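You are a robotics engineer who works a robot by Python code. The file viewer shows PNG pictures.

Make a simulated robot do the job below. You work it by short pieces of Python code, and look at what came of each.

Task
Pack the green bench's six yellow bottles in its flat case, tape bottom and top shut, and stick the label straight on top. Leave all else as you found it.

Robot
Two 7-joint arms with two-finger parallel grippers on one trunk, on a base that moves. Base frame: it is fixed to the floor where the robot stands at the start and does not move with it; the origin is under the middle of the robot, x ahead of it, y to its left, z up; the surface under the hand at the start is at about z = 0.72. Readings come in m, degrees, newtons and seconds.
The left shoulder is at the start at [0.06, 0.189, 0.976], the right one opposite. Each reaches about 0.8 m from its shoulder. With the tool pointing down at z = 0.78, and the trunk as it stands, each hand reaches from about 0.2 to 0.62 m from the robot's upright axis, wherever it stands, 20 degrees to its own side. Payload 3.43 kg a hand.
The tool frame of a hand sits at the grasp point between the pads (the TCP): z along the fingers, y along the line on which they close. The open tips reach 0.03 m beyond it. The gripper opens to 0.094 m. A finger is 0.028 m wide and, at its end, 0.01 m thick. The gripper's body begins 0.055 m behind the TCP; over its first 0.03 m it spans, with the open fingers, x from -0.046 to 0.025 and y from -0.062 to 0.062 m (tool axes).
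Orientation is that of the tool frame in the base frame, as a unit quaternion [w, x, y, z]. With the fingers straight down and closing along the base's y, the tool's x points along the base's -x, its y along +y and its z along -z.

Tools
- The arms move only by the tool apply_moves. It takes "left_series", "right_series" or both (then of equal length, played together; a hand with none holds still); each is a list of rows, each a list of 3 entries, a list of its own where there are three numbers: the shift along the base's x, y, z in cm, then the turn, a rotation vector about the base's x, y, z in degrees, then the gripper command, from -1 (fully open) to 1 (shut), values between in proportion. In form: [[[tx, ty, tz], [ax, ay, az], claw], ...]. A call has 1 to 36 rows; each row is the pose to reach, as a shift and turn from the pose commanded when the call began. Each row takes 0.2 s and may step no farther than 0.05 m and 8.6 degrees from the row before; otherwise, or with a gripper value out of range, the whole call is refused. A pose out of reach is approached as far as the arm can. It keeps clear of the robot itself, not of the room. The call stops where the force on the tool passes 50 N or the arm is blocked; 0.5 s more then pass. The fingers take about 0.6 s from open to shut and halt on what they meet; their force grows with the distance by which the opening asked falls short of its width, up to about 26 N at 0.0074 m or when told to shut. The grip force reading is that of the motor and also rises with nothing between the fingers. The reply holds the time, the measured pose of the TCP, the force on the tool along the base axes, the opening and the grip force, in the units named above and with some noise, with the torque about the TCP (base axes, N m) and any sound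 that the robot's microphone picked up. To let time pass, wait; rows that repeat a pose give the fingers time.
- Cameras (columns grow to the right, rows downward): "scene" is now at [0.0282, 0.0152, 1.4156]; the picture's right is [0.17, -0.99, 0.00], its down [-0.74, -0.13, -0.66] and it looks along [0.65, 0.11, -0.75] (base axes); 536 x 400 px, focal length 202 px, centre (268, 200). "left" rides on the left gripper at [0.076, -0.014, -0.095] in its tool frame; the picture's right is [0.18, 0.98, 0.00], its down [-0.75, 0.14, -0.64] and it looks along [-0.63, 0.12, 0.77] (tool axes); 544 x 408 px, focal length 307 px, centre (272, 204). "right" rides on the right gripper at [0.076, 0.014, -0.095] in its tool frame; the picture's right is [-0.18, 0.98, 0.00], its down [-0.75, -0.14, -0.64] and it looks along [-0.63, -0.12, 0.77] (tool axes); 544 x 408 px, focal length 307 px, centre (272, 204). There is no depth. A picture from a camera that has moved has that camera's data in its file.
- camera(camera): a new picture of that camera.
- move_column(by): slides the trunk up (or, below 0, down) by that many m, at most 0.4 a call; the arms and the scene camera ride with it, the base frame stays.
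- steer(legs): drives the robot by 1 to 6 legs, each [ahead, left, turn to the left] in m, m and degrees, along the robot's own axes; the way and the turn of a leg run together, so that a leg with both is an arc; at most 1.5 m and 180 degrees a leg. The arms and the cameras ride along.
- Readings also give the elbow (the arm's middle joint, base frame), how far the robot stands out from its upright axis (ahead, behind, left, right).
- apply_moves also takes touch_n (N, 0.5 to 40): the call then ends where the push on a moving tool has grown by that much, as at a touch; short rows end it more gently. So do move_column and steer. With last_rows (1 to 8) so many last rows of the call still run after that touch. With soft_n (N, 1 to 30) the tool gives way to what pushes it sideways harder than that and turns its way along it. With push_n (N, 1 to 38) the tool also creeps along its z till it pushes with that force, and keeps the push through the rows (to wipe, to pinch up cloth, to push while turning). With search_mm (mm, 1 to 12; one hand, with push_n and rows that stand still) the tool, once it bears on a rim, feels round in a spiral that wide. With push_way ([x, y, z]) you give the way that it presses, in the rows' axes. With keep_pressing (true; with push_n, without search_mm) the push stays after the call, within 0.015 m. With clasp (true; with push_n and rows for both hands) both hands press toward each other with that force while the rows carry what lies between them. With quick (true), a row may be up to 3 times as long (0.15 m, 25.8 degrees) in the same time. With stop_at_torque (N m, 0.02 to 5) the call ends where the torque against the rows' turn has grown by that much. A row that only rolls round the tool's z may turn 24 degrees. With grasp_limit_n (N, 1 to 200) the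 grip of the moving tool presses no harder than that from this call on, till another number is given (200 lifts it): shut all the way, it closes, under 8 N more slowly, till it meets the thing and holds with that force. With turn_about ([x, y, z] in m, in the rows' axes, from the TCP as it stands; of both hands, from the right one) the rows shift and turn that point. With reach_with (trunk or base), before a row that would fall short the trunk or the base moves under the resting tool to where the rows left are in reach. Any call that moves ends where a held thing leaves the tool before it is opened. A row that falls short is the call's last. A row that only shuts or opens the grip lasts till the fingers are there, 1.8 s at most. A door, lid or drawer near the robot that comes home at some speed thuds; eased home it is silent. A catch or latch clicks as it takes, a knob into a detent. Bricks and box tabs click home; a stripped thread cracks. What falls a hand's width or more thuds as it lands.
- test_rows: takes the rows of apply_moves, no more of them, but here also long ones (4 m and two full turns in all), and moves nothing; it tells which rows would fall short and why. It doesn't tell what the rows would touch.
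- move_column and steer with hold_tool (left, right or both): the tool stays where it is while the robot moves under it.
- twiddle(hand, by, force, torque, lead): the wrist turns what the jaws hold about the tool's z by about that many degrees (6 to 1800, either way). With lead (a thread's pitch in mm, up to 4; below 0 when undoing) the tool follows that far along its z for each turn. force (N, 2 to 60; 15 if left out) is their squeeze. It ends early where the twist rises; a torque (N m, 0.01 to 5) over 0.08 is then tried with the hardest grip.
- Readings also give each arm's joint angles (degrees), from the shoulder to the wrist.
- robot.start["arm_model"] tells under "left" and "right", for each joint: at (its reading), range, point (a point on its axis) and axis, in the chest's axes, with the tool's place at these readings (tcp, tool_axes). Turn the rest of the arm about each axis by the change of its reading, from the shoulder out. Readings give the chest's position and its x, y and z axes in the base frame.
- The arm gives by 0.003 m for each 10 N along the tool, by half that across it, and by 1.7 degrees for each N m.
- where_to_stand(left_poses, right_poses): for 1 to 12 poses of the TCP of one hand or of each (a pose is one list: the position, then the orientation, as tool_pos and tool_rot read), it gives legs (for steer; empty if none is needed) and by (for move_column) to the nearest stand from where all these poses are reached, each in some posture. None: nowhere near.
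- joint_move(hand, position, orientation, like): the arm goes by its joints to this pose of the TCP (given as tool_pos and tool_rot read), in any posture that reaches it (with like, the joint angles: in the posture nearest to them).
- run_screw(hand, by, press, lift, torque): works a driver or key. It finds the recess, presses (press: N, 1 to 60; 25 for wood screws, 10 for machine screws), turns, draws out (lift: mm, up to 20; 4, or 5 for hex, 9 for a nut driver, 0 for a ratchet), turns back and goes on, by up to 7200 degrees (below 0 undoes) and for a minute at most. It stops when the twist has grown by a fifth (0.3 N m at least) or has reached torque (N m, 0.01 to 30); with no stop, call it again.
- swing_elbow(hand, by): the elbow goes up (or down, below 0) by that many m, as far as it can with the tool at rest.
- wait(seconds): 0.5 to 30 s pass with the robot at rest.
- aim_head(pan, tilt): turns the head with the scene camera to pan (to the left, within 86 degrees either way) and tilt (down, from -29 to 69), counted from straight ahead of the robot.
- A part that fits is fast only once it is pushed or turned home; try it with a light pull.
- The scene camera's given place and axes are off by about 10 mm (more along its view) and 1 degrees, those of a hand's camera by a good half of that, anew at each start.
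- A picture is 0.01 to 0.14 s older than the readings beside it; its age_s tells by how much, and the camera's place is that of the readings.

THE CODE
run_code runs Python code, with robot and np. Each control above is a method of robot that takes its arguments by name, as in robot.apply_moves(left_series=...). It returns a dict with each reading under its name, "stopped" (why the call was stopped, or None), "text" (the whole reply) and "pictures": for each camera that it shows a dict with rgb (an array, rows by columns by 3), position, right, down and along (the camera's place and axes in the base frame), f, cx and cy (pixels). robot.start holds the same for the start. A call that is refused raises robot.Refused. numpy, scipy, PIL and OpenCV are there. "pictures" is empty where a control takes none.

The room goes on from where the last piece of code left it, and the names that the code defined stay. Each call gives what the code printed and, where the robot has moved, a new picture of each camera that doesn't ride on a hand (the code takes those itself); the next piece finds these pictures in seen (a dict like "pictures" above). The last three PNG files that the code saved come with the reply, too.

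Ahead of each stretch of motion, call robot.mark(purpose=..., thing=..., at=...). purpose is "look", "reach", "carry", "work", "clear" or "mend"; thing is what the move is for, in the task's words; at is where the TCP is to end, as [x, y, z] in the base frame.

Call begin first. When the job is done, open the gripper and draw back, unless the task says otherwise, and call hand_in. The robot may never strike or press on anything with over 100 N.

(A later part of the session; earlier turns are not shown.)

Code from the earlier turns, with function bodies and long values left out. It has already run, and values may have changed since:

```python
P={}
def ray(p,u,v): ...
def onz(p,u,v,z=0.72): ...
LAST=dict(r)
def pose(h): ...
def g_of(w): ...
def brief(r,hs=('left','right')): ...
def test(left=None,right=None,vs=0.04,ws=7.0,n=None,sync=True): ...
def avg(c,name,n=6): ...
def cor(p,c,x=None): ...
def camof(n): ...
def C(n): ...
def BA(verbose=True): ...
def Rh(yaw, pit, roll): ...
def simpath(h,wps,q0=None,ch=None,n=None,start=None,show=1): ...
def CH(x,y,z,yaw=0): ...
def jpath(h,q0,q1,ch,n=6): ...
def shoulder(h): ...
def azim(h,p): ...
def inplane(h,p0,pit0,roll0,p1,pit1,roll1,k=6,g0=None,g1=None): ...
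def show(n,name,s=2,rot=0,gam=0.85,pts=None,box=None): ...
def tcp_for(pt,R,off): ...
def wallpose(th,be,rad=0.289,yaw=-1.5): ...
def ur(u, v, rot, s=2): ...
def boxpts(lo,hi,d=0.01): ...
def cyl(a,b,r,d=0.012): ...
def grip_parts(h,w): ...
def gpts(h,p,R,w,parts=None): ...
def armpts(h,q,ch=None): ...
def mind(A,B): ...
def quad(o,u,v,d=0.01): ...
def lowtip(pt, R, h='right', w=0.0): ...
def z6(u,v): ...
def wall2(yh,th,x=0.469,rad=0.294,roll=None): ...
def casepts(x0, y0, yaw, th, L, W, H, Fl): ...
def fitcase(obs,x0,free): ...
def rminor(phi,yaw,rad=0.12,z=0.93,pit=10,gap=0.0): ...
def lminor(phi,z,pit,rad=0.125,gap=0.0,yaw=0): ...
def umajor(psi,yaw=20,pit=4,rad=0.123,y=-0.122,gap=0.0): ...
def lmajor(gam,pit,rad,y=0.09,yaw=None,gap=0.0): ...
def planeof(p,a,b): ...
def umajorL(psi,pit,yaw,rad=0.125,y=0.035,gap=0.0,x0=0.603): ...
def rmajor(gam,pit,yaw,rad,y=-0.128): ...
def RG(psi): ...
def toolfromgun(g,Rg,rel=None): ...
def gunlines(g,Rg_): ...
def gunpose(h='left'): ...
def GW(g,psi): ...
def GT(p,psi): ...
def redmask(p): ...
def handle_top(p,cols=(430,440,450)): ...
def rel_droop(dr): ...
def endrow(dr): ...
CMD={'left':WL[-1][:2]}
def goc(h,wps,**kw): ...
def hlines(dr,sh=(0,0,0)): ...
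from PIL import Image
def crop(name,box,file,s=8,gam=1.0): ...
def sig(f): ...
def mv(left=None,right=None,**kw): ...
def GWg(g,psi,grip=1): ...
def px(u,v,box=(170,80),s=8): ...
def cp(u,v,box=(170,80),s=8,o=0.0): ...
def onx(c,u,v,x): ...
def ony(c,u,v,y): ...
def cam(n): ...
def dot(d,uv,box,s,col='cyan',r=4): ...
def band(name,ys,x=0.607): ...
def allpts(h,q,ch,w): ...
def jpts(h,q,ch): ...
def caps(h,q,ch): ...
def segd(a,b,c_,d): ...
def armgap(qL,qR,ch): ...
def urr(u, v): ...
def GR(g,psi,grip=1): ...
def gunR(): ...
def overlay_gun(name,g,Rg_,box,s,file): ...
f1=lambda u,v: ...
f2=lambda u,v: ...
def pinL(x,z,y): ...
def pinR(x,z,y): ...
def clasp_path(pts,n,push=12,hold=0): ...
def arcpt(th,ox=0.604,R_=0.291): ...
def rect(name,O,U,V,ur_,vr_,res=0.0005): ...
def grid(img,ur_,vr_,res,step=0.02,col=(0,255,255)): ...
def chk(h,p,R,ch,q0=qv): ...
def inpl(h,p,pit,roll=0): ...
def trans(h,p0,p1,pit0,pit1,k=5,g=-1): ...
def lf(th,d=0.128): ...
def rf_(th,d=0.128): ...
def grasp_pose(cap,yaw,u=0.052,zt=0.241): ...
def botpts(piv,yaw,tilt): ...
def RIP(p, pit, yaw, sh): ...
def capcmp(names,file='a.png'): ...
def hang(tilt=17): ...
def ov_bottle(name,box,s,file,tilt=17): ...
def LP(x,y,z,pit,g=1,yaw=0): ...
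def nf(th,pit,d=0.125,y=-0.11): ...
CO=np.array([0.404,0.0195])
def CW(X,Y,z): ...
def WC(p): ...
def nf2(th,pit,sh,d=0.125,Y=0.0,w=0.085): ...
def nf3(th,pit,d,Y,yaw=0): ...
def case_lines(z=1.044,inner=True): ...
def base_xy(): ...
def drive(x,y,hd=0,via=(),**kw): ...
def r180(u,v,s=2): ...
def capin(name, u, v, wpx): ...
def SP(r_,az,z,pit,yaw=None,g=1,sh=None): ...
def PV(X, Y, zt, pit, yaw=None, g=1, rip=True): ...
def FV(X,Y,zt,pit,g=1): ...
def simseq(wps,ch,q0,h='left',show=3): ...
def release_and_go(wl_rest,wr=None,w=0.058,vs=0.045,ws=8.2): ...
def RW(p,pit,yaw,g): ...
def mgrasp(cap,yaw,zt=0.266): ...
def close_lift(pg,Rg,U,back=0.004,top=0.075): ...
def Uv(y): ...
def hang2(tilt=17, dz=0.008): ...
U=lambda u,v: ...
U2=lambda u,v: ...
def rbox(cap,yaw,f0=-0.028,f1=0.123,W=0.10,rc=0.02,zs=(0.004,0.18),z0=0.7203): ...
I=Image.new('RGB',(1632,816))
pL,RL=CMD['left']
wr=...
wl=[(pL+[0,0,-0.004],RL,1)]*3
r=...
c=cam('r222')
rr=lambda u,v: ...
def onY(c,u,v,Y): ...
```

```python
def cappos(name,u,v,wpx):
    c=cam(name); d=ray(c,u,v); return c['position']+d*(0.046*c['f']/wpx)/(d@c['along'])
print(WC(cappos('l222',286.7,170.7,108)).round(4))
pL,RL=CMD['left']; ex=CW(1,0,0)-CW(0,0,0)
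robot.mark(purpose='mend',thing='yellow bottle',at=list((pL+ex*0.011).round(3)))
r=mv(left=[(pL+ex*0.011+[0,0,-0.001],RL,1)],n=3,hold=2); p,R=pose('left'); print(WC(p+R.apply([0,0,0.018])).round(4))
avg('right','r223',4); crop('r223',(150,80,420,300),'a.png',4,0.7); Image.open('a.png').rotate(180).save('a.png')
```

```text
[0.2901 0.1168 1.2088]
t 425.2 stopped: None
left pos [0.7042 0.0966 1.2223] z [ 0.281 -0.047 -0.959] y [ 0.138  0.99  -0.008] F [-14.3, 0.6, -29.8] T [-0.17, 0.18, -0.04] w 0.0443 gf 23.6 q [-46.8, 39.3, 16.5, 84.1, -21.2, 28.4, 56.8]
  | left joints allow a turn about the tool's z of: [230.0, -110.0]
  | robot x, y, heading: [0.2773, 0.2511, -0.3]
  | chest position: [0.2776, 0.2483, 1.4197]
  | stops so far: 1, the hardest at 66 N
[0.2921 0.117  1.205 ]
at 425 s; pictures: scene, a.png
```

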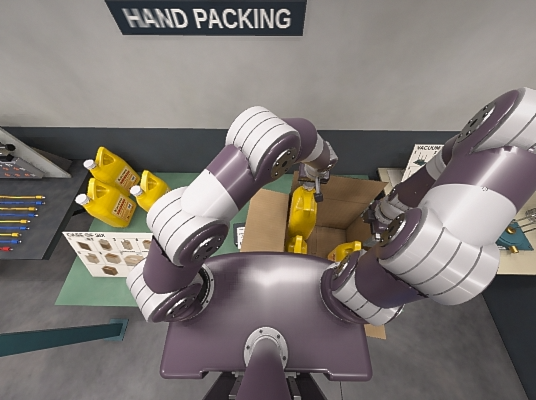

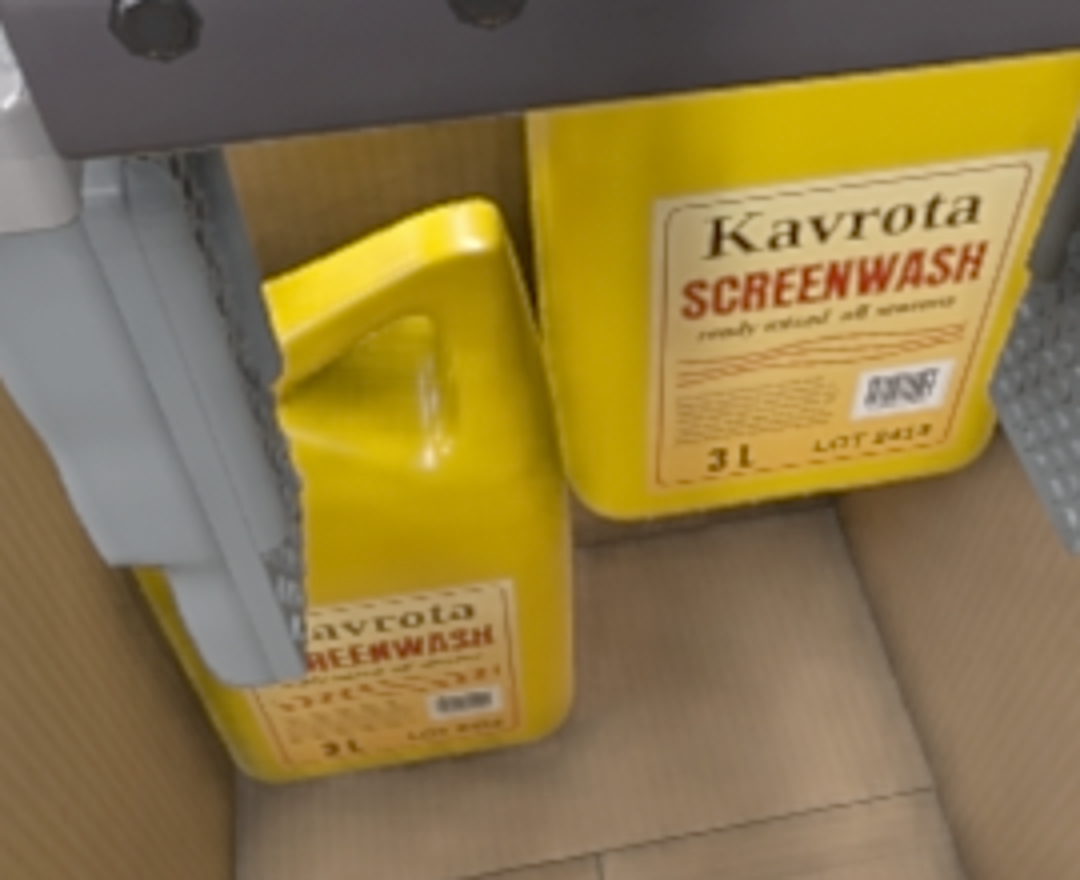

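```python
def toolof(X): p,R=pose('left'); return R.inv().apply(X-p).round(4)
for n,u,v,w in (('l218',365-238/3,230-150/3,111),('l219',285,184.3,111),('l221',285.7,171,108),('l222',286.7,170.7,108)): print(n,WC(cappos(n,u,v,w)).round(4))
print('A apex',onY(cam('r222'),*rr(588,381),0.125).round(4))
avg('left','l223',3); capcmp(['l222','l223'],'b.png'); print('cap in tool',toolof(cappos('l223',286.7,170.7,108)))
pL,RL=CMD['left']
r=mv(left=[(pL-ex*0.008+[0,0,-0.016],RL,1)],n=4,hold=2); p,R=pose('left'); print(WC(p+R.apply([0,0,0.018])).round(4))
avg('right','r224',4); crop('r224',(150,80,420,300),'a.png',4,0.7); Image.open('a.png').rotate(180).save('a.png')
```

```text
l218 [0.2857 0.1121 1.2713]
l219 [0.2974 0.108  1.206 ]
l221 [0.288  0.1166 1.2098]
l222 [0.2901 0.1168 1.2088]
A apex [0.1453 0.125  1.0266]
cap in tool [0.0007 0.0007 0.0152]
t 426.7 stopped: None
left pos [0.705  0.095  1.2213] z [ 0.296 -0.046 -0.954] y [ 0.138  0.99  -0.005] F [3.9, 0.2, 4.7] T [0.31, 0.05, -0.02] w 0.0443 gf 23.9 q [-47.7, 39.0, 17.2, 84.1, -23.9, 27.9, 60.1]
  | left joints allow a turn about the tool's z of: [230.0, -110.0]
  | robot x, y, heading: [0.2777, 0.251, -0.3]
  | chest position: [0.2801, 0.2497, 1.4206]
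  | stops so far: 1, the hardest at 66 N
[0.2934 0.1156 1.2041]
at 427 s; pictures: scene, b.png, a.png
```

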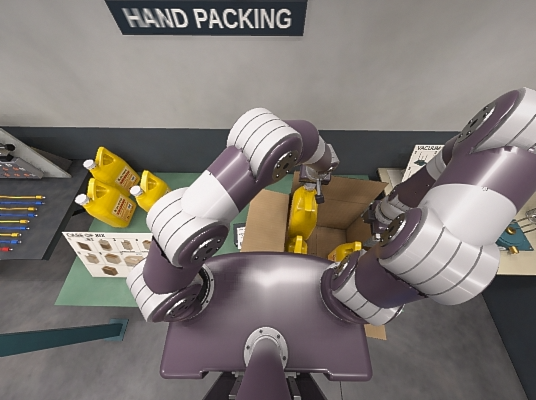

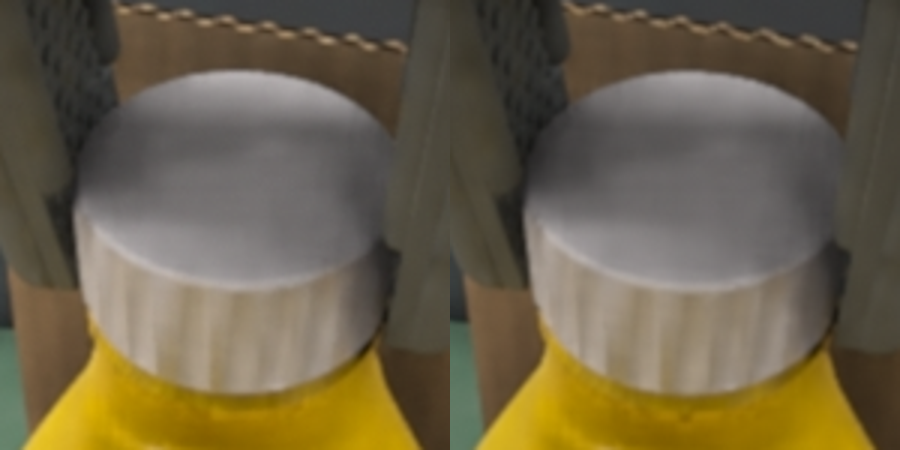

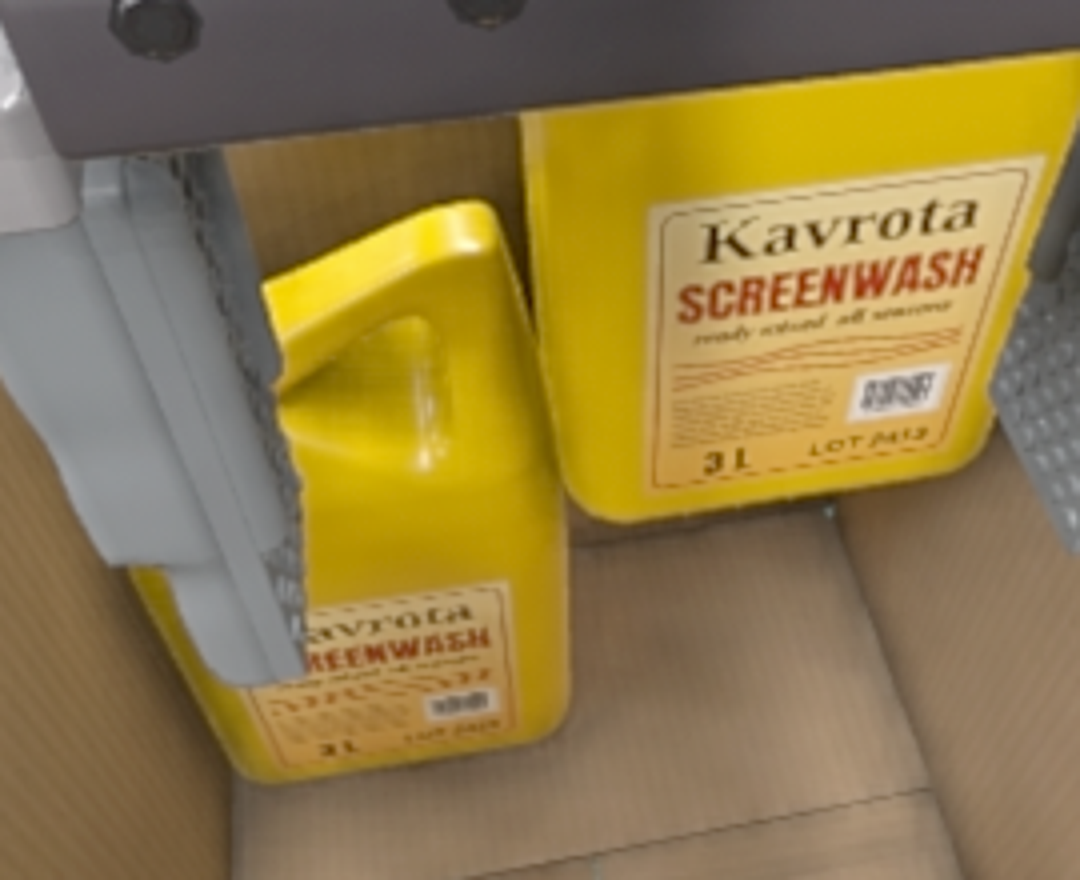

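```python
CO=CO+np.array([-0.0012,0.0002])-0.001*np.array([0.991,-0.136])   # inner near wall now at X=0.001, far wall at X=0.3245
RR82=Rh(82,90,0)
def ff(th,d=0.128,Y=-0.10):
    a=np.radians(th); return (CW(0.3245+d*np.sin(a)-0.056+0.004*np.sin(a),Y,1.044+d*np.cos(a)+0.03),RR82,-1)
def rf(th,d=0.128,X=0.165):
    a=np.radians(th); return (CW(X,-0.1745-d*np.sin(a)+0.012*np.cos(min(a,np.pi/2)),1.044+d*np.cos(a)+0.03),RR82,-1)
w1=[ff(-6),ff(10),ff(25),ff(40),ff(55),ff(70)]
w2=[ff(50),(CW(0.30,-0.11,1.205),RR82,-1),(CW(0.20,-0.15,1.205),RR82,-1),rf(8),rf(25),rf(42),rf(58),rf(73),rf(88)]
shR=shoulder('right'); park=SP(0.38,-58,1.31,87,sh=shR,g=-1); park=(park[0],RIP(park[0],87,30,shR),-1)
w3=[(rf(60)[0]+[0,0,0.02],RR82,-1),(CW(0.16,-0.22,1.26),Rh(65,90,0),-1),park]
r=test(right=w1+w2+w3,vs=0.03)
if 'every row' in r['text']:
    robot.mark(purpose='work',thing='far top flap of the case',at=list(w1[-1][0].round(3)))
    r=mv(right=w1,vs=0.028); brief(r,['left'])
    avg('scene','s225',2); show('s225','a.png',4,pts=case_lines(),box=(220,110,460,290))
```

```text
37 rows: every row is in reach
t 429.1 stopped: None
right pos [ 0.7728 -0.1286  1.1209] z [ 0.006 -0.    -1.   ] y [-0.989  0.147 -0.006] F [-2.7, -2.9, 2.7] T [-0.14, -0.15, -0.17] w 0.0927 gf 0.0 q [23.4, 52.7, 20.7, 71.5, 0.0, 34.8, -105.0]
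  | right joints allow a turn about the tool's z of: [270.0, -60.0]
  | robot x, y, heading: [0.2776, 0.2511, -0.3]
  | chest position: [0.281, 0.2487, 1.4194]
  | stops so far: 1, the hardest at 66 N
t 429.1 stopped: None
left pos [0.7051 0.0946 1.2209] z [ 0.3   -0.044 -0.953] y [ 0.134  0.991 -0.003] F [5.8, -0.4, 1.6] T [0.27, -0.08, 0.11] w 0.0443 gf 23.6 q [-47.7, 38.8, 17.4, 84.2, -24.6, 27.7, 60.9]
  | right joints allow a turn about the tool's z of: [270.0, -60.0]
  | robot x, y, heading: [0.2776, 0.2511, -0.3]
  | chest position: [0.281, 0.2487, 1.4194]
  | stops so far: 1, the hardest at 66 N
at 429 s; pictures: scene, a.png
```

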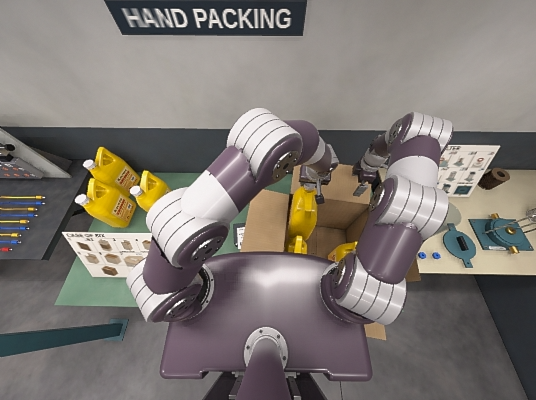

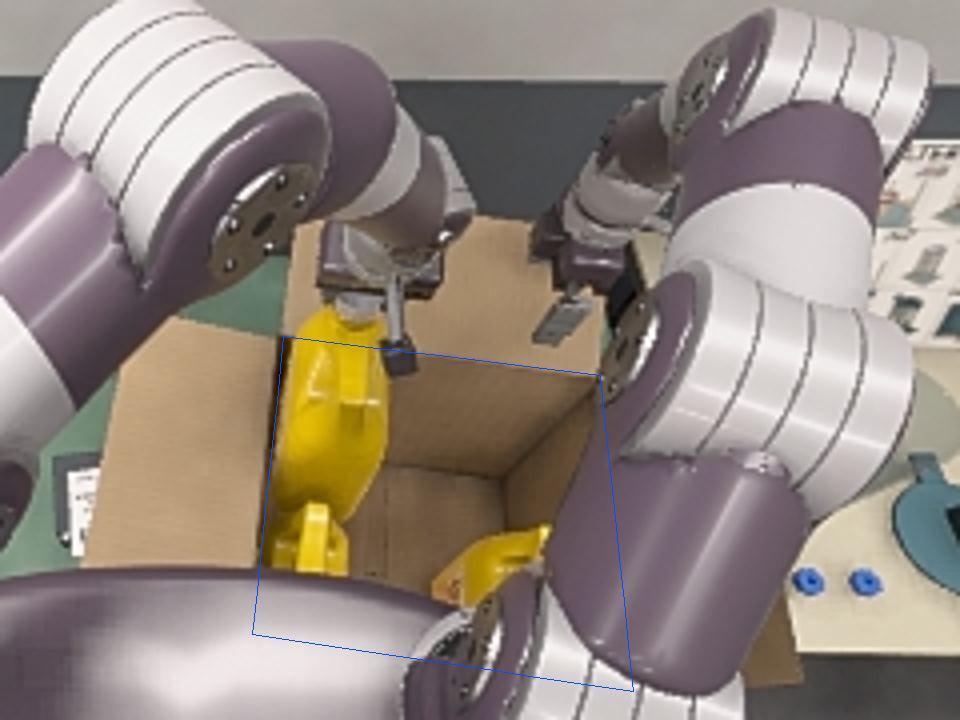

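```python
robot.mark(purpose='work',thing='right top flap of the case',at=list(w2[-1][0].round(3)))
r=mv(right=w2,vs=0.03)
if r['stopped'] is None:
    robot.mark(purpose='clear',thing='right top flap of the case',at=list(park[0].round(3)))
    r=mv(right=w3,vs=0.04); brief(r,['left'])
avg('scene','s226',3); avg('left','l226',3)
def flap_lines(ths):
    L=[]
    for nm,th in ths:
        a=np.radians(th); s,c_=0.162*np.sin(a),1.044+0.162*np.cos(a)
        L.append({'far':[CW(0.326+s,-0.172,c_),CW(0.326+s,0.176,c_)],'near':[CW(-s,-0.172,c_),CW(-s,0.176,c_)],'right':[CW(0,-0.175-s,c_),CW(0.325,-0.175-s,c_)],'left':[CW(0,0.178+s,c_),CW(0.325,0.178+s,c_)]}[nm])
    return L
show('s226','a.png',5,pts=case_lines()+flap_lines([('far',20),('far',30),('right',30),('right',45),('left',73)]),box=(220,130,460,290)); show('l226','c.png',1.6,rot=180,pts=flap_lines([('far',20),('far',30)]))
```

```text
t 432.7 stopped: None
right pos [ 0.5212 -0.2984  1.082 ] z [ 0.002  0.004 -1.   ] y [-0.99   0.142 -0.001] F [0.9, 1.7, 1.5] T [0.0, 0.04, 0.02] w 0.0931 gf 0.0 q [63.0, 46.4, 31.1, 82.8, 0.8, 19.7, -145.7]
  | right joints allow a turn about the tool's z of: [310.0, -20.0]
  | robot x, y, heading: [0.2776, 0.2511, -0.3]
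  | chest position: [0.281, 0.2487, 1.4194]
  | stops so far: 1, the hardest at 66 N
t 435.3 stopped: None
right pos [ 0.5367 -0.2566  1.3118] z [ 0.031 -0.046 -0.998] y [-0.496  0.867 -0.055] F [-1.0, -0.6, -0.2] T [-0.01, 0.02, 0.0] w 0.0931 gf 0.0 q [58.1, 11.5, 22.5, 102.1, 0.3, 40.7, -88.2]
  | right joints allow a turn about the tool's z of: [260.0, -80.0]
  | robot x, y, heading: [0.2776, 0.2511, -0.3]
  | chest position: [0.2809, 0.2485, 1.4194]
  | stops so far: 1, the hardest at 66 N
t 435.3 stopped: None
left pos [0.7039 0.0941 1.2201] z [ 0.301 -0.052 -0.952] y [ 0.137  0.991 -0.011] F [3.5, -0.5, -0.6] T [0.08, -0.01, 0.04] w 0.0443 gf 23.1 q [-47.6, 38.8, 17.5, 84.4, -24.2, 27.2, 60.5]
  | right joints allow a turn about the tool's z of: [260.0, -80.0]
  | robot x, y, heading: [0.2776, 0.2511, -0.3]
  | chest position: [0.2809, 0.2485, 1.4194]
  | stops so far: 1, the hardest at 66 N
at 435 s; pictures: scene, a.png, c.png
```

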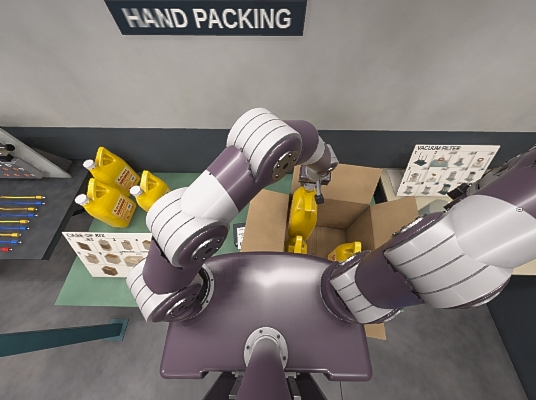

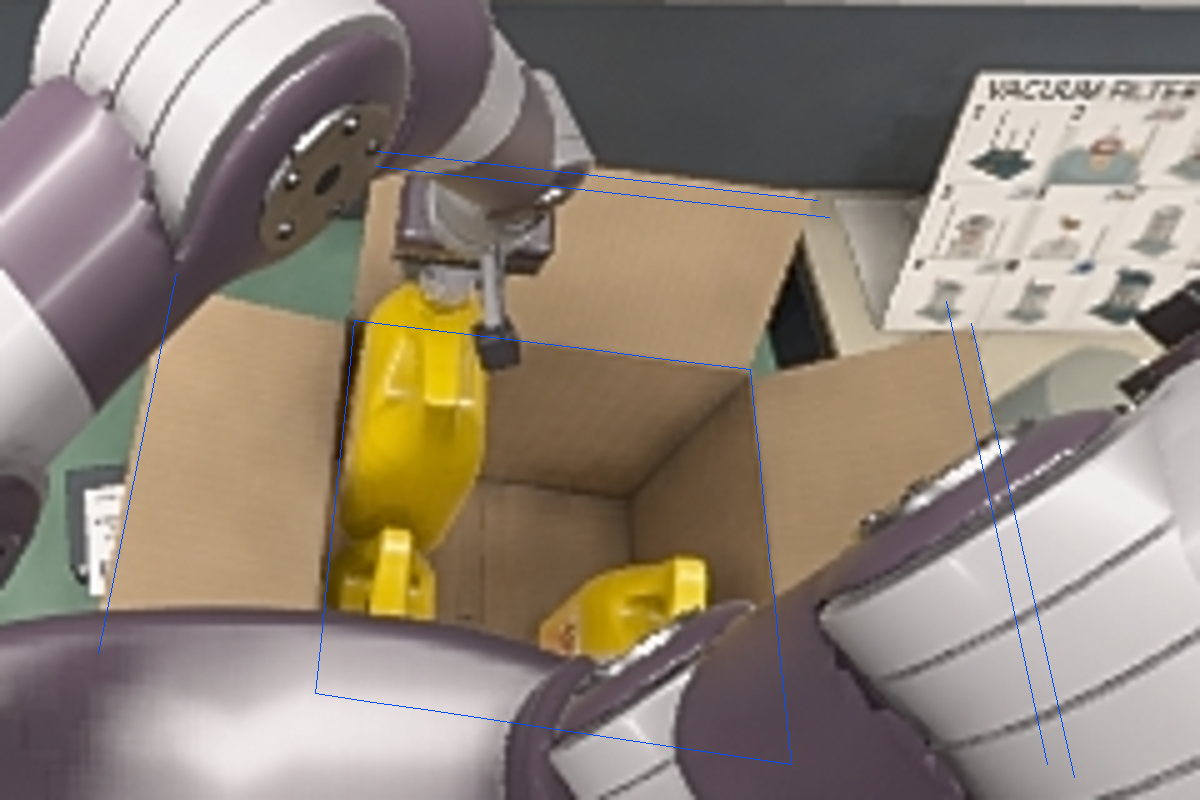

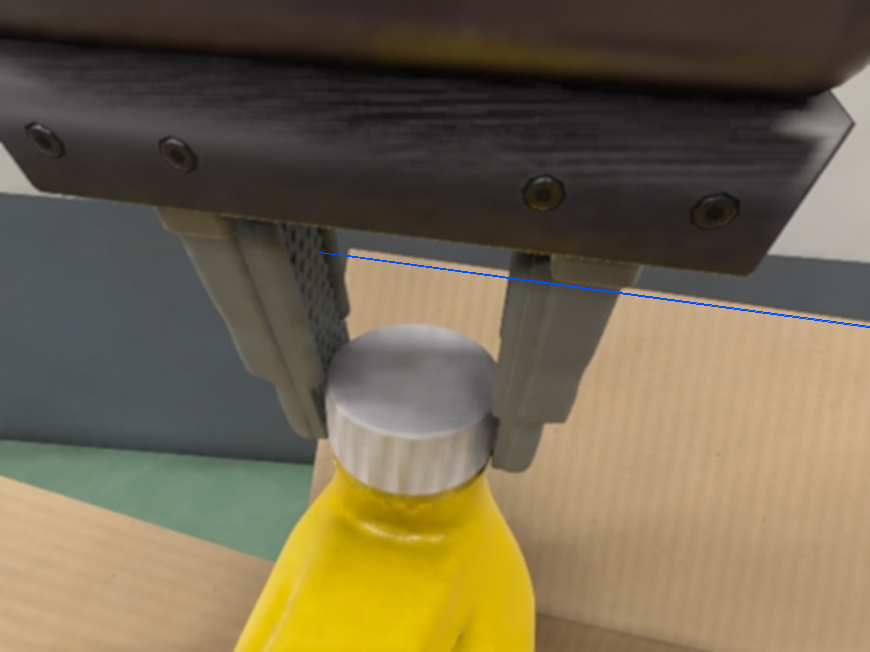

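```python
CMD.pop('left',None); pL,RL=pose('left')
pn=pL+RL.apply([0.0025,0,0.0165])
robot.mark(purpose='mend',thing='yellow bottle',at=list(pn.round(3)))
r=mv(left=[(pL,RL,g_of(0.055))],n=2,hold=1,quiet=True); print(r['left_tool_pos'],r['left_ft_force'],r['left_gripper_width'])
r=mv(left=[(pn,RL,g_of(0.055))],n=3)
avg('left','l227',3); show('l227','c.png',2,rot=180)
```

```text
[0.7026, 0.0953, 1.2207] [-0.8, 1.4, -0.5] 0.0554
t 438.5 stopped: None
left pos [0.7031 0.0938 1.1948] z [ 0.288 -0.055 -0.956] y [ 0.136  0.991 -0.016] F [-1.3, -1.9, 10.1] T [-0.13, 0.14, 0.0] w 0.0574 gf 8.7 q [-47.0, 41.9, 18.5, 82.6, -24.0, 25.0, 60.4]
  | left joints allow a turn about the tool's z of: [230.0, -110.0]
  | robot x, y, heading: [0.2776, 0.251, -0.3]
  | chest position: [0.2773, 0.2495, 1.4205]
  | stops so far: 1, the hardest at 66 N
at 439 s; pictures: scene, c.png
```

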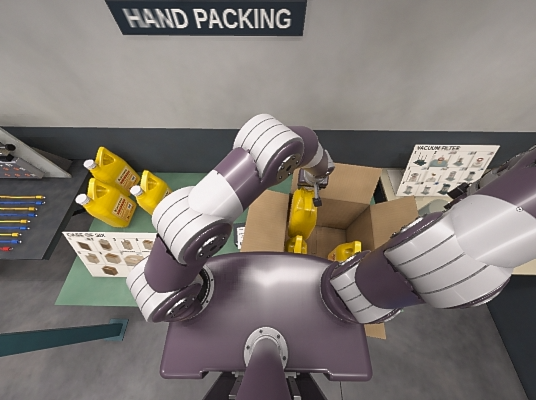

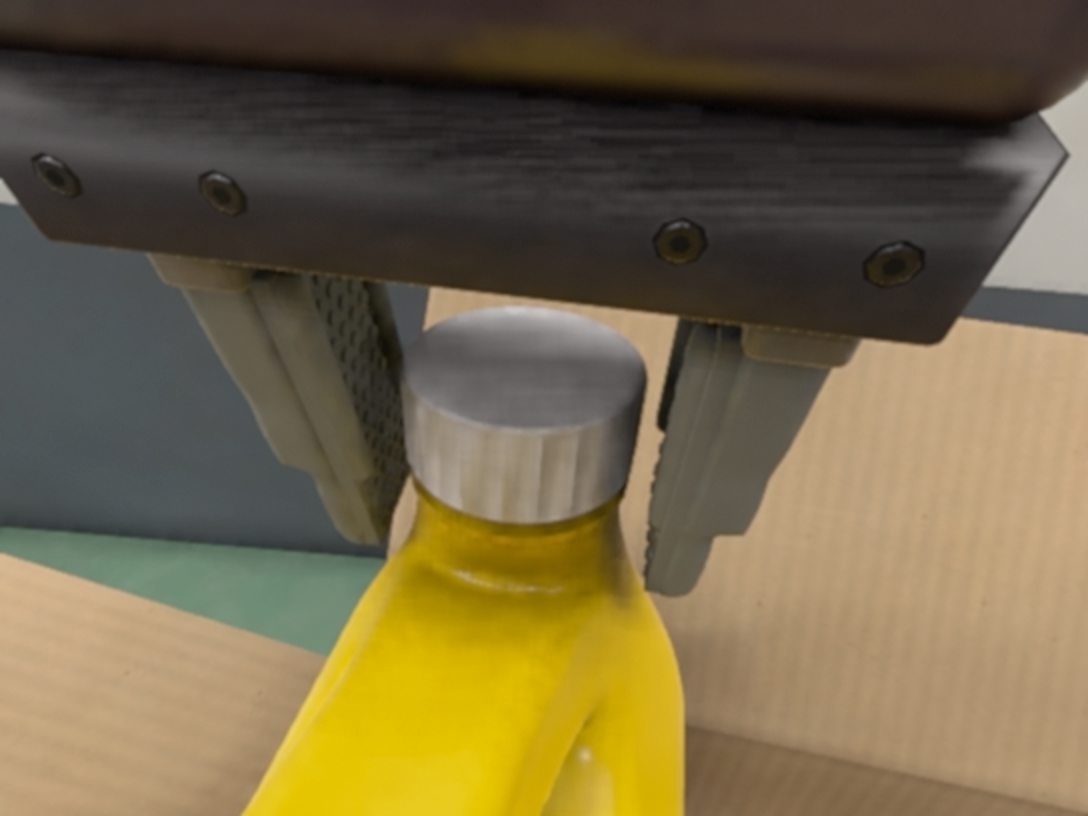

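```python
print(capin('l227',524,368,245))
CMD.pop('left',None); pL,RL=pose('left')
r=mv(left=[(pL+[0.0005,0.0,0.0135],RL,g_of(0.055))],n=3,hold=1)
avg('left','l228',3); show('l228','c.png',2,rot=180)
```

```text
[-0.0077 -0.0005 -0.0126]
t 439.8 stopped: stopped in row 4 (left hand): the held thing left the tool; the commanded pose is now the measured one
left pos [0.7061 0.0958 1.2016] z [ 0.286 -0.047 -0.957] y [ 0.136  0.991 -0.008] F [0.7, 0.7, -0.8] T [0.01, -0.04, -0.01] w 0.0579 gf 0.1 q [-47.0, 41.2, 18.1, 82.8, -23.5, 26.2, 59.5]
  | left joints allow a turn about the tool's z of: [230.0, -110.0]
  | robot x, y, heading: [0.2776, 0.2511, -0.3]
  | chest position: [0.2787, 0.2476, 1.4202]
  | stops so far: 1, the hardest at 66 N
  | stopped in row 4 (left hand): the held thing left the tool; the commanded pose is now the measured one
at 440 s; pictures: scene, c.png
```

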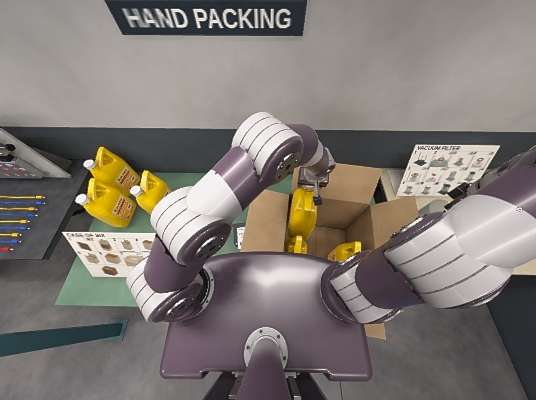

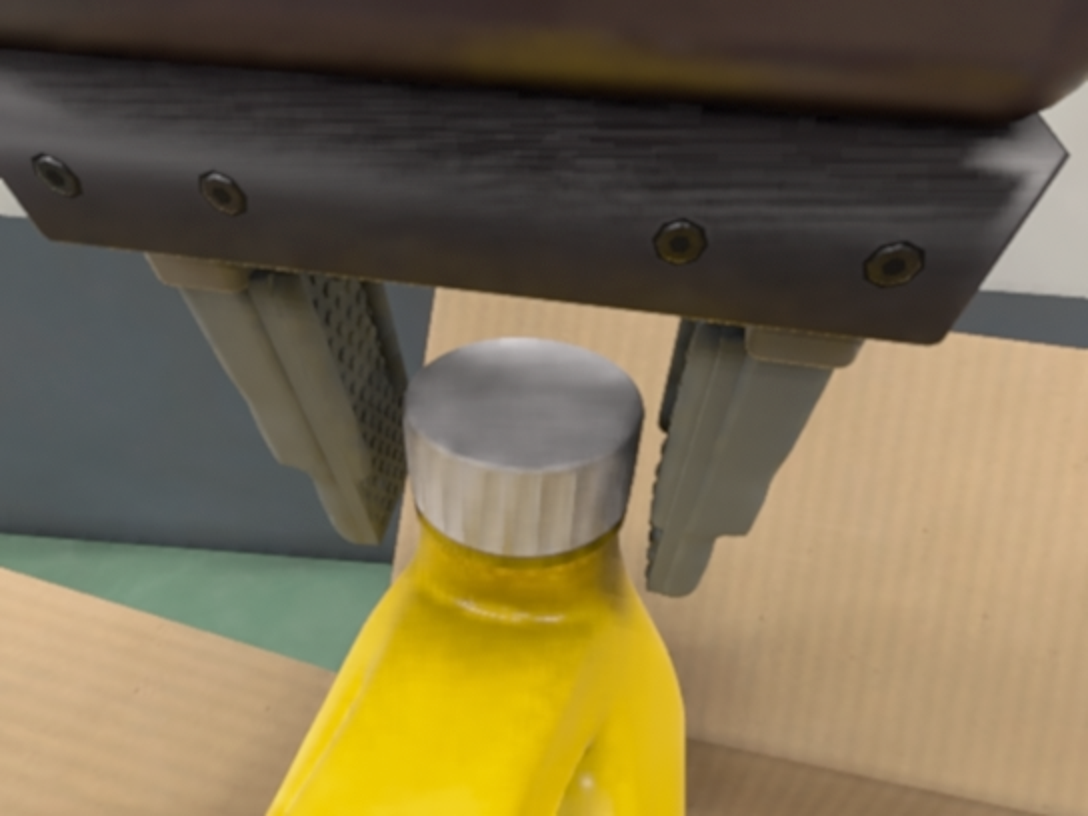

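```python
print(capin('l228',524,405,238))
CMD.pop('left',None); pL,RL=pose('left')
pc=pL+[0.0,-0.0005,0.0055]
r=mv(left=[(pc,RL,g_of(0.055)),(pc,RL,1)],n=3,hold=3)
avg('left','l229',3); show('l229','c.png',2,rot=180)
```

```text
[-0.0036 -0.001  -0.0053]
t 441.1 stopped: None
left pos [0.7066 0.0953 1.2088] z [ 0.282 -0.052 -0.958] y [ 0.131  0.991 -0.015] F [-1.2, -1.0, -0.3] T [-0.27, 0.22, 0.02] w 0.0462 gf 25.1 q [-46.9, 40.5, 17.8, 83.1, -22.2, 26.7, 58.5]
  | left joints allow a turn about the tool's z of: [230.0, -110.0]
  | robot x, y, heading: [0.2776, 0.251, -0.3]
  | chest position: [0.2792, 0.2472, 1.4201]
  | stops so far: 1, the hardest at 66 N
at 441 s; pictures: scene, c.png
```

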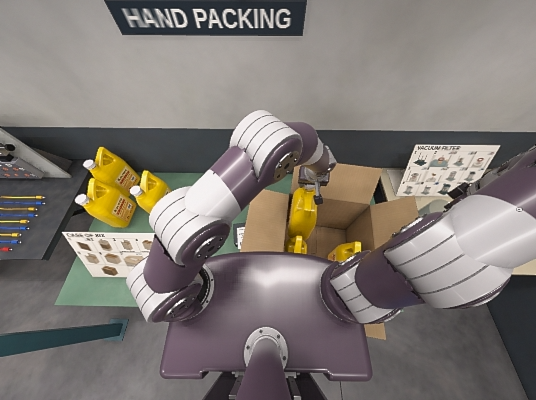

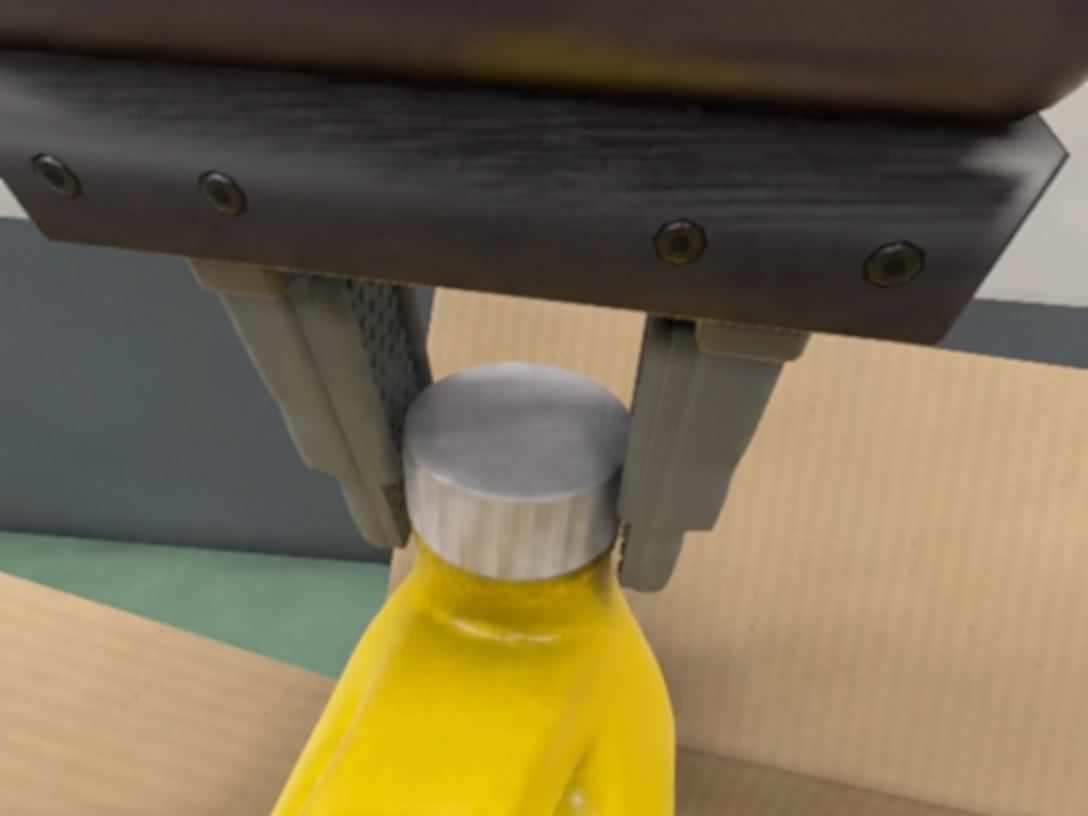

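```python
def st():
    p,R=pose('left'); F=np.array(LAST['left_ft_force']); ey=CW(0,1,0)-CW(0,0,0)
    print('t',LAST['t'],LAST['stopped'],'TCP',WC(p).round(4),'F',np.round([F@ex,F@ey,F[2]],1),'T',LAST['left_wrist_torque'],'w',LAST['left_gripper_width'],LAST['left_gripper_force'])
pc,Rc=CMD['left']
robot.mark(purpose='mend',thing='yellow bottle',at=list((pc+[0.008,0,0.03]).round(3)))
r=mv(left=[(pc+ex*0.005+[0,0,0.010],Rc,1)],n=3,hold=2,quiet=True); st()
```

```text
t 442.2 None TCP [0.2928 0.1158 1.211 ] F [ -5.8  -2.7 -20.9] T [-0.42, 0.15, 0.02] w 0.0446 21.3
at 442 s; pictures: scene
```

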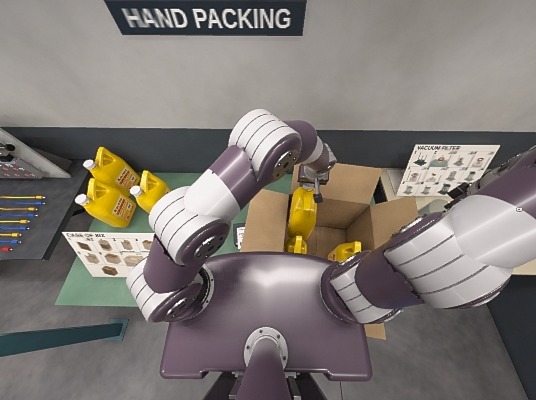

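```python
pc,Rc=CMD['left']; ey=CW(0,1,0)-CW(0,0,0)
r=mv(left=[(pc+ex*0.007+[0,0,0.004]-ey*0.001,Rc,1)],n=3,hold=2,quiet=True); st()
avg('left','l230',2); capcmp(['l229','l230'],'b.png')
```

```text
t 443.3 None TCP [0.2936 0.1176 1.2121] F [-15.3  -2.1 -28. ] T [-0.31, 0.08, 0.03] w 0.0446 20.9
at 443 s; pictures: scene, b.png
```

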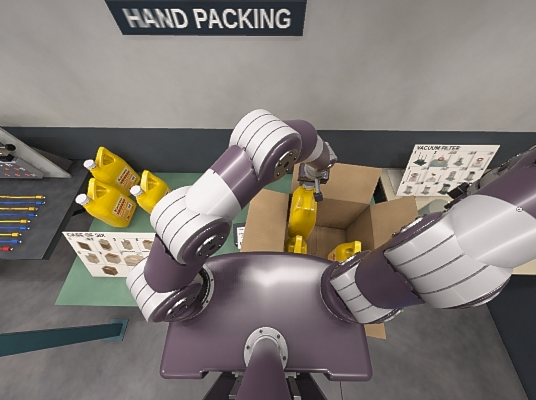

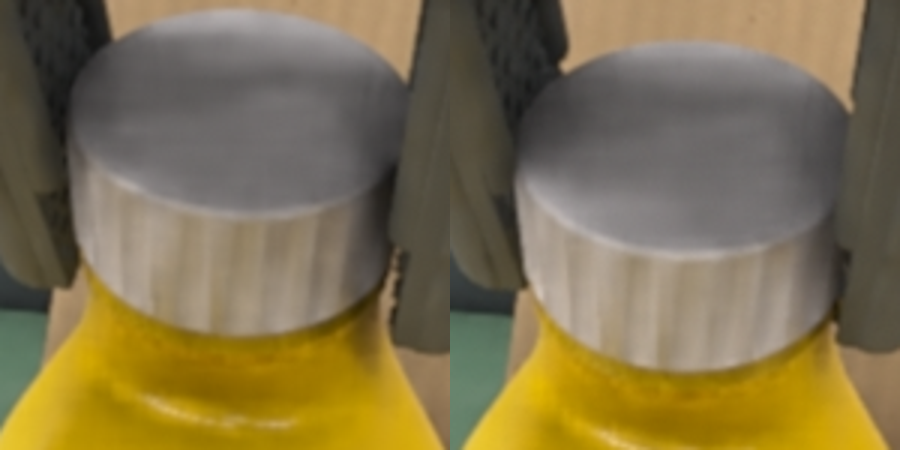

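```python
pc,Rc=CMD['left']
r=mv(left=[(pc+ex*0.006+[0,0,0.004]-ey*0.001,Rc,1)],n=3,hold=2,quiet=True); st()
avg('left','l231',2); capcmp(['l229','l230','l231'],'b.png')
```

```text
t 444.4 None TCP [0.3008 0.1165 1.2135] F [-16.   -1.8 -33.9] T [-0.27, 0.12, -0.14] w 0.0446 21.1
at 444 s; pictures: scene, b.png
```

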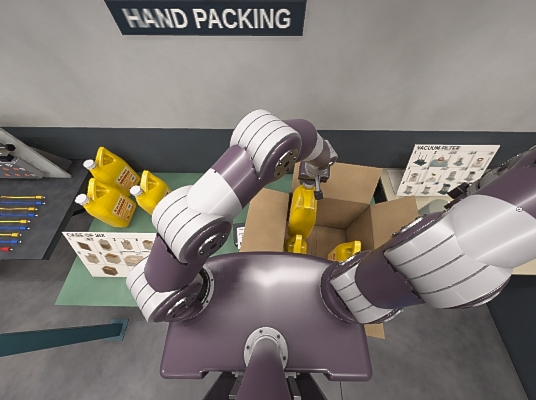

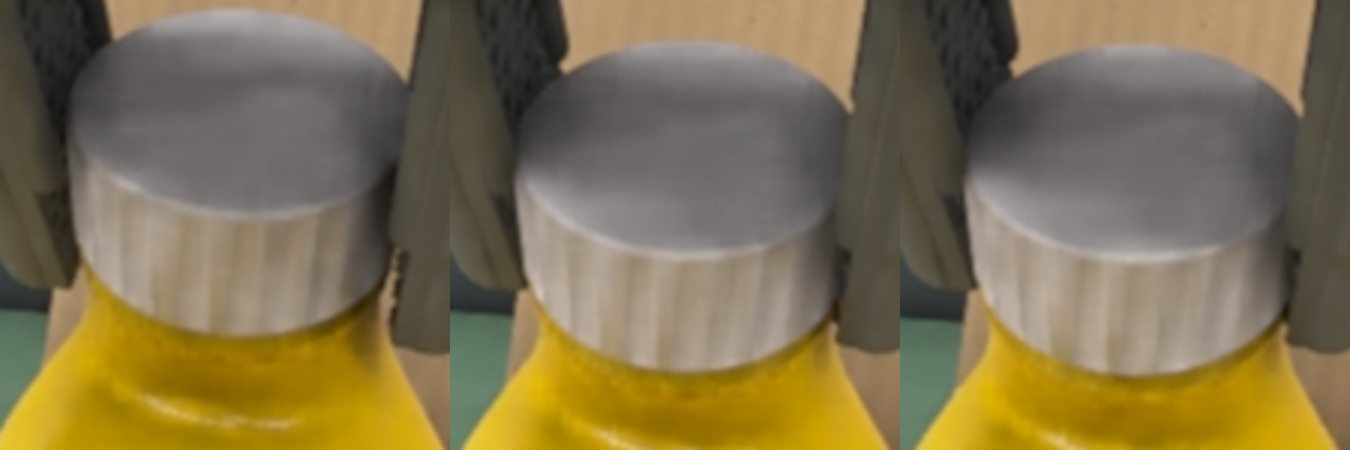

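```python
pc,Rc=CMD['left']
r=mv(left=[(pc-ex*0.012+[0,0,0.004],Rc,1)],n=3,hold=2,quiet=True); st()
avg('left','l232',2); capcmp(['l230','l231','l232'],'b.png')
```

```text
t 445.8 None TCP [0.2971 0.1143 1.2213] F [ -0.9   1.9 -34.4] T [-0.06, 0.06, -0.05] w 0.0445 21.8
at 446 s; pictures: scene, b.png
```

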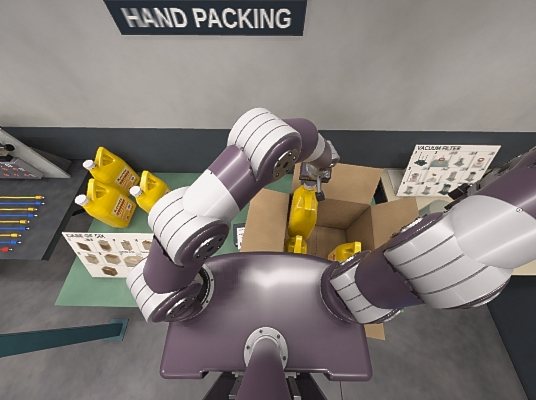

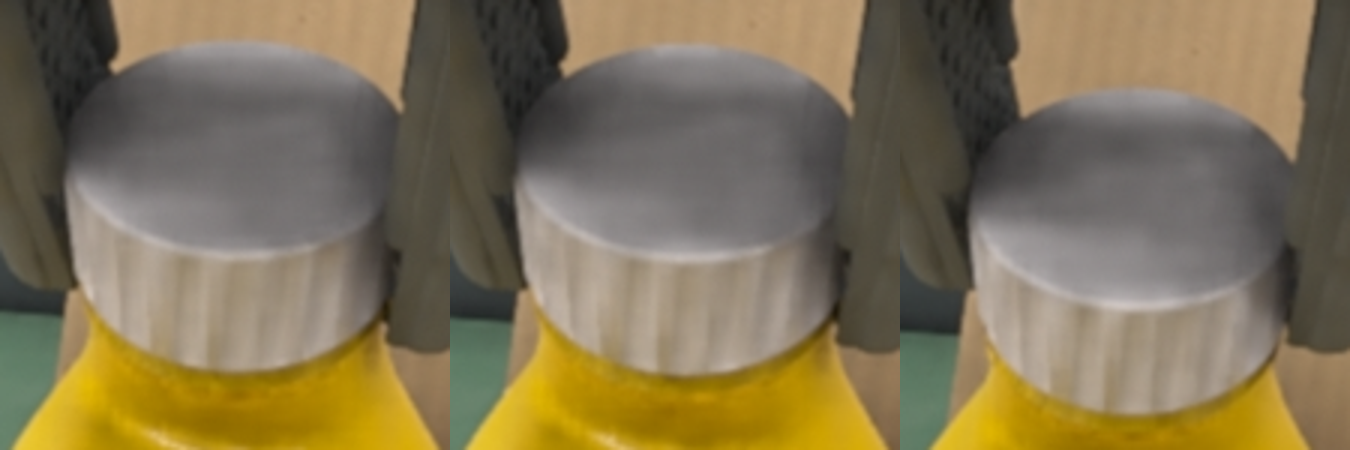

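```python
pc,Rc=CMD['left']
r=mv(left=[(pc-ex*0.002+[0,0,-0.004],Rc,1),(pc-ex*0.011+[0,0,-0.003],Rc,1)],n=4,hold=1,quiet=True); st()
avg('left','l233',2); capcmp(['l231','l232','l233'],'b.png'); print(WC(CMD['left'][0]).round(4))
```

```text
t 447.1 None TCP [0.2937 0.1117 1.2232] F [ 14.5   0.1 -23.3] T [0.2, -0.23, 0.02] w 0.0443 21.0
[0.2862 0.1141 1.2261]
at 447 s; pictures: scene, b.png
```

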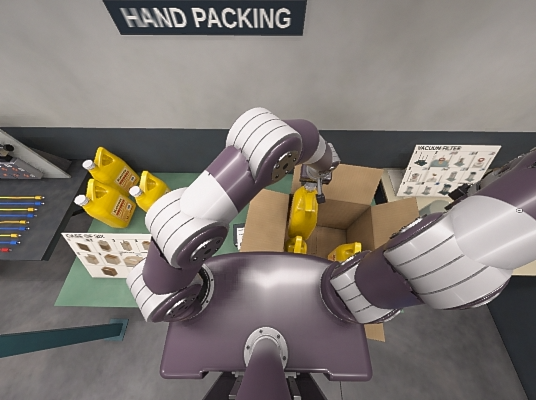

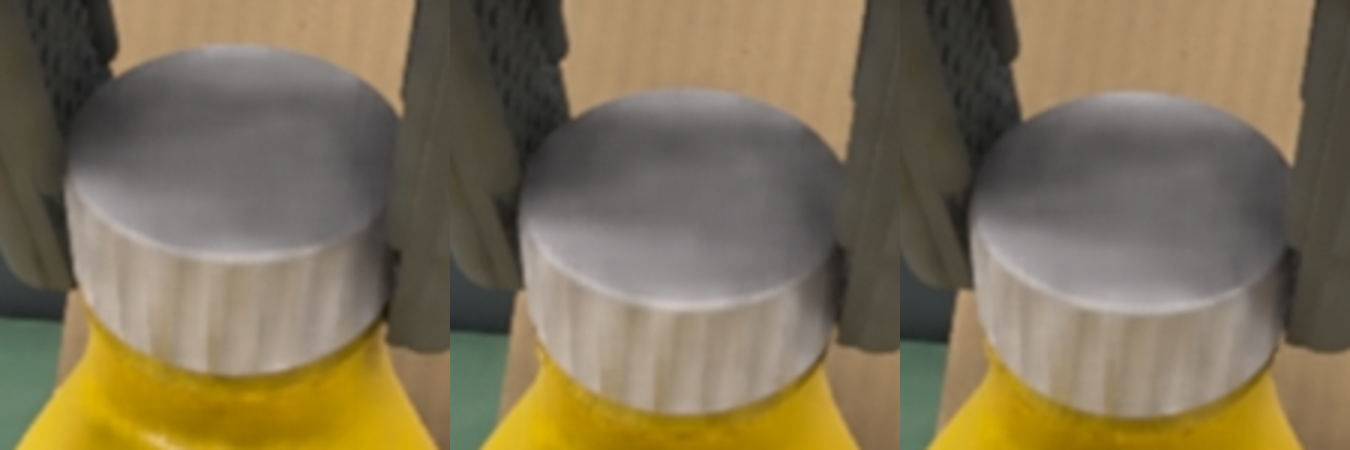

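```python
avg('scene','s233',6)
L=case_lines()+case_lines(0.728)
show('s226','t.png',7,pts=L,box=(275,180,380,262)); A_=Image.open('t.png').copy(); show('s233','t.png',7,pts=L,box=(275,180,380,262)); B_=Image.open('t.png')
I=Image.new('RGB',(1470,574)); I.paste(A_,(0,0)); I.paste(B_,(735,0)); I.save('a.png')
def capw(n,u3,v3,w3): return cappos(n,365-u3/3,230-v3/3,w3/3)
for n,u,v,w in (('l229',240,112,342),('l230',235,147,337),('l231',233,150,337),('l232',233,195,330),('l233',233,197,328)): print(n,WC(capw(n,u,v,w)).round(4))
show('l233','c.png',2,rot=180,pts=flap_lines([('far',33)])+case_lines())
```

```text
l229 [0.294  0.1148 1.2067]
l230 [0.2973 0.1189 1.2052]
l231 [0.3027 0.1163 1.2051]
l232 [0.2986 0.1147 1.2083]
l233 [0.2949 0.1115 1.2096]
at 447 s; pictures: t.png, a.png, c.png
```

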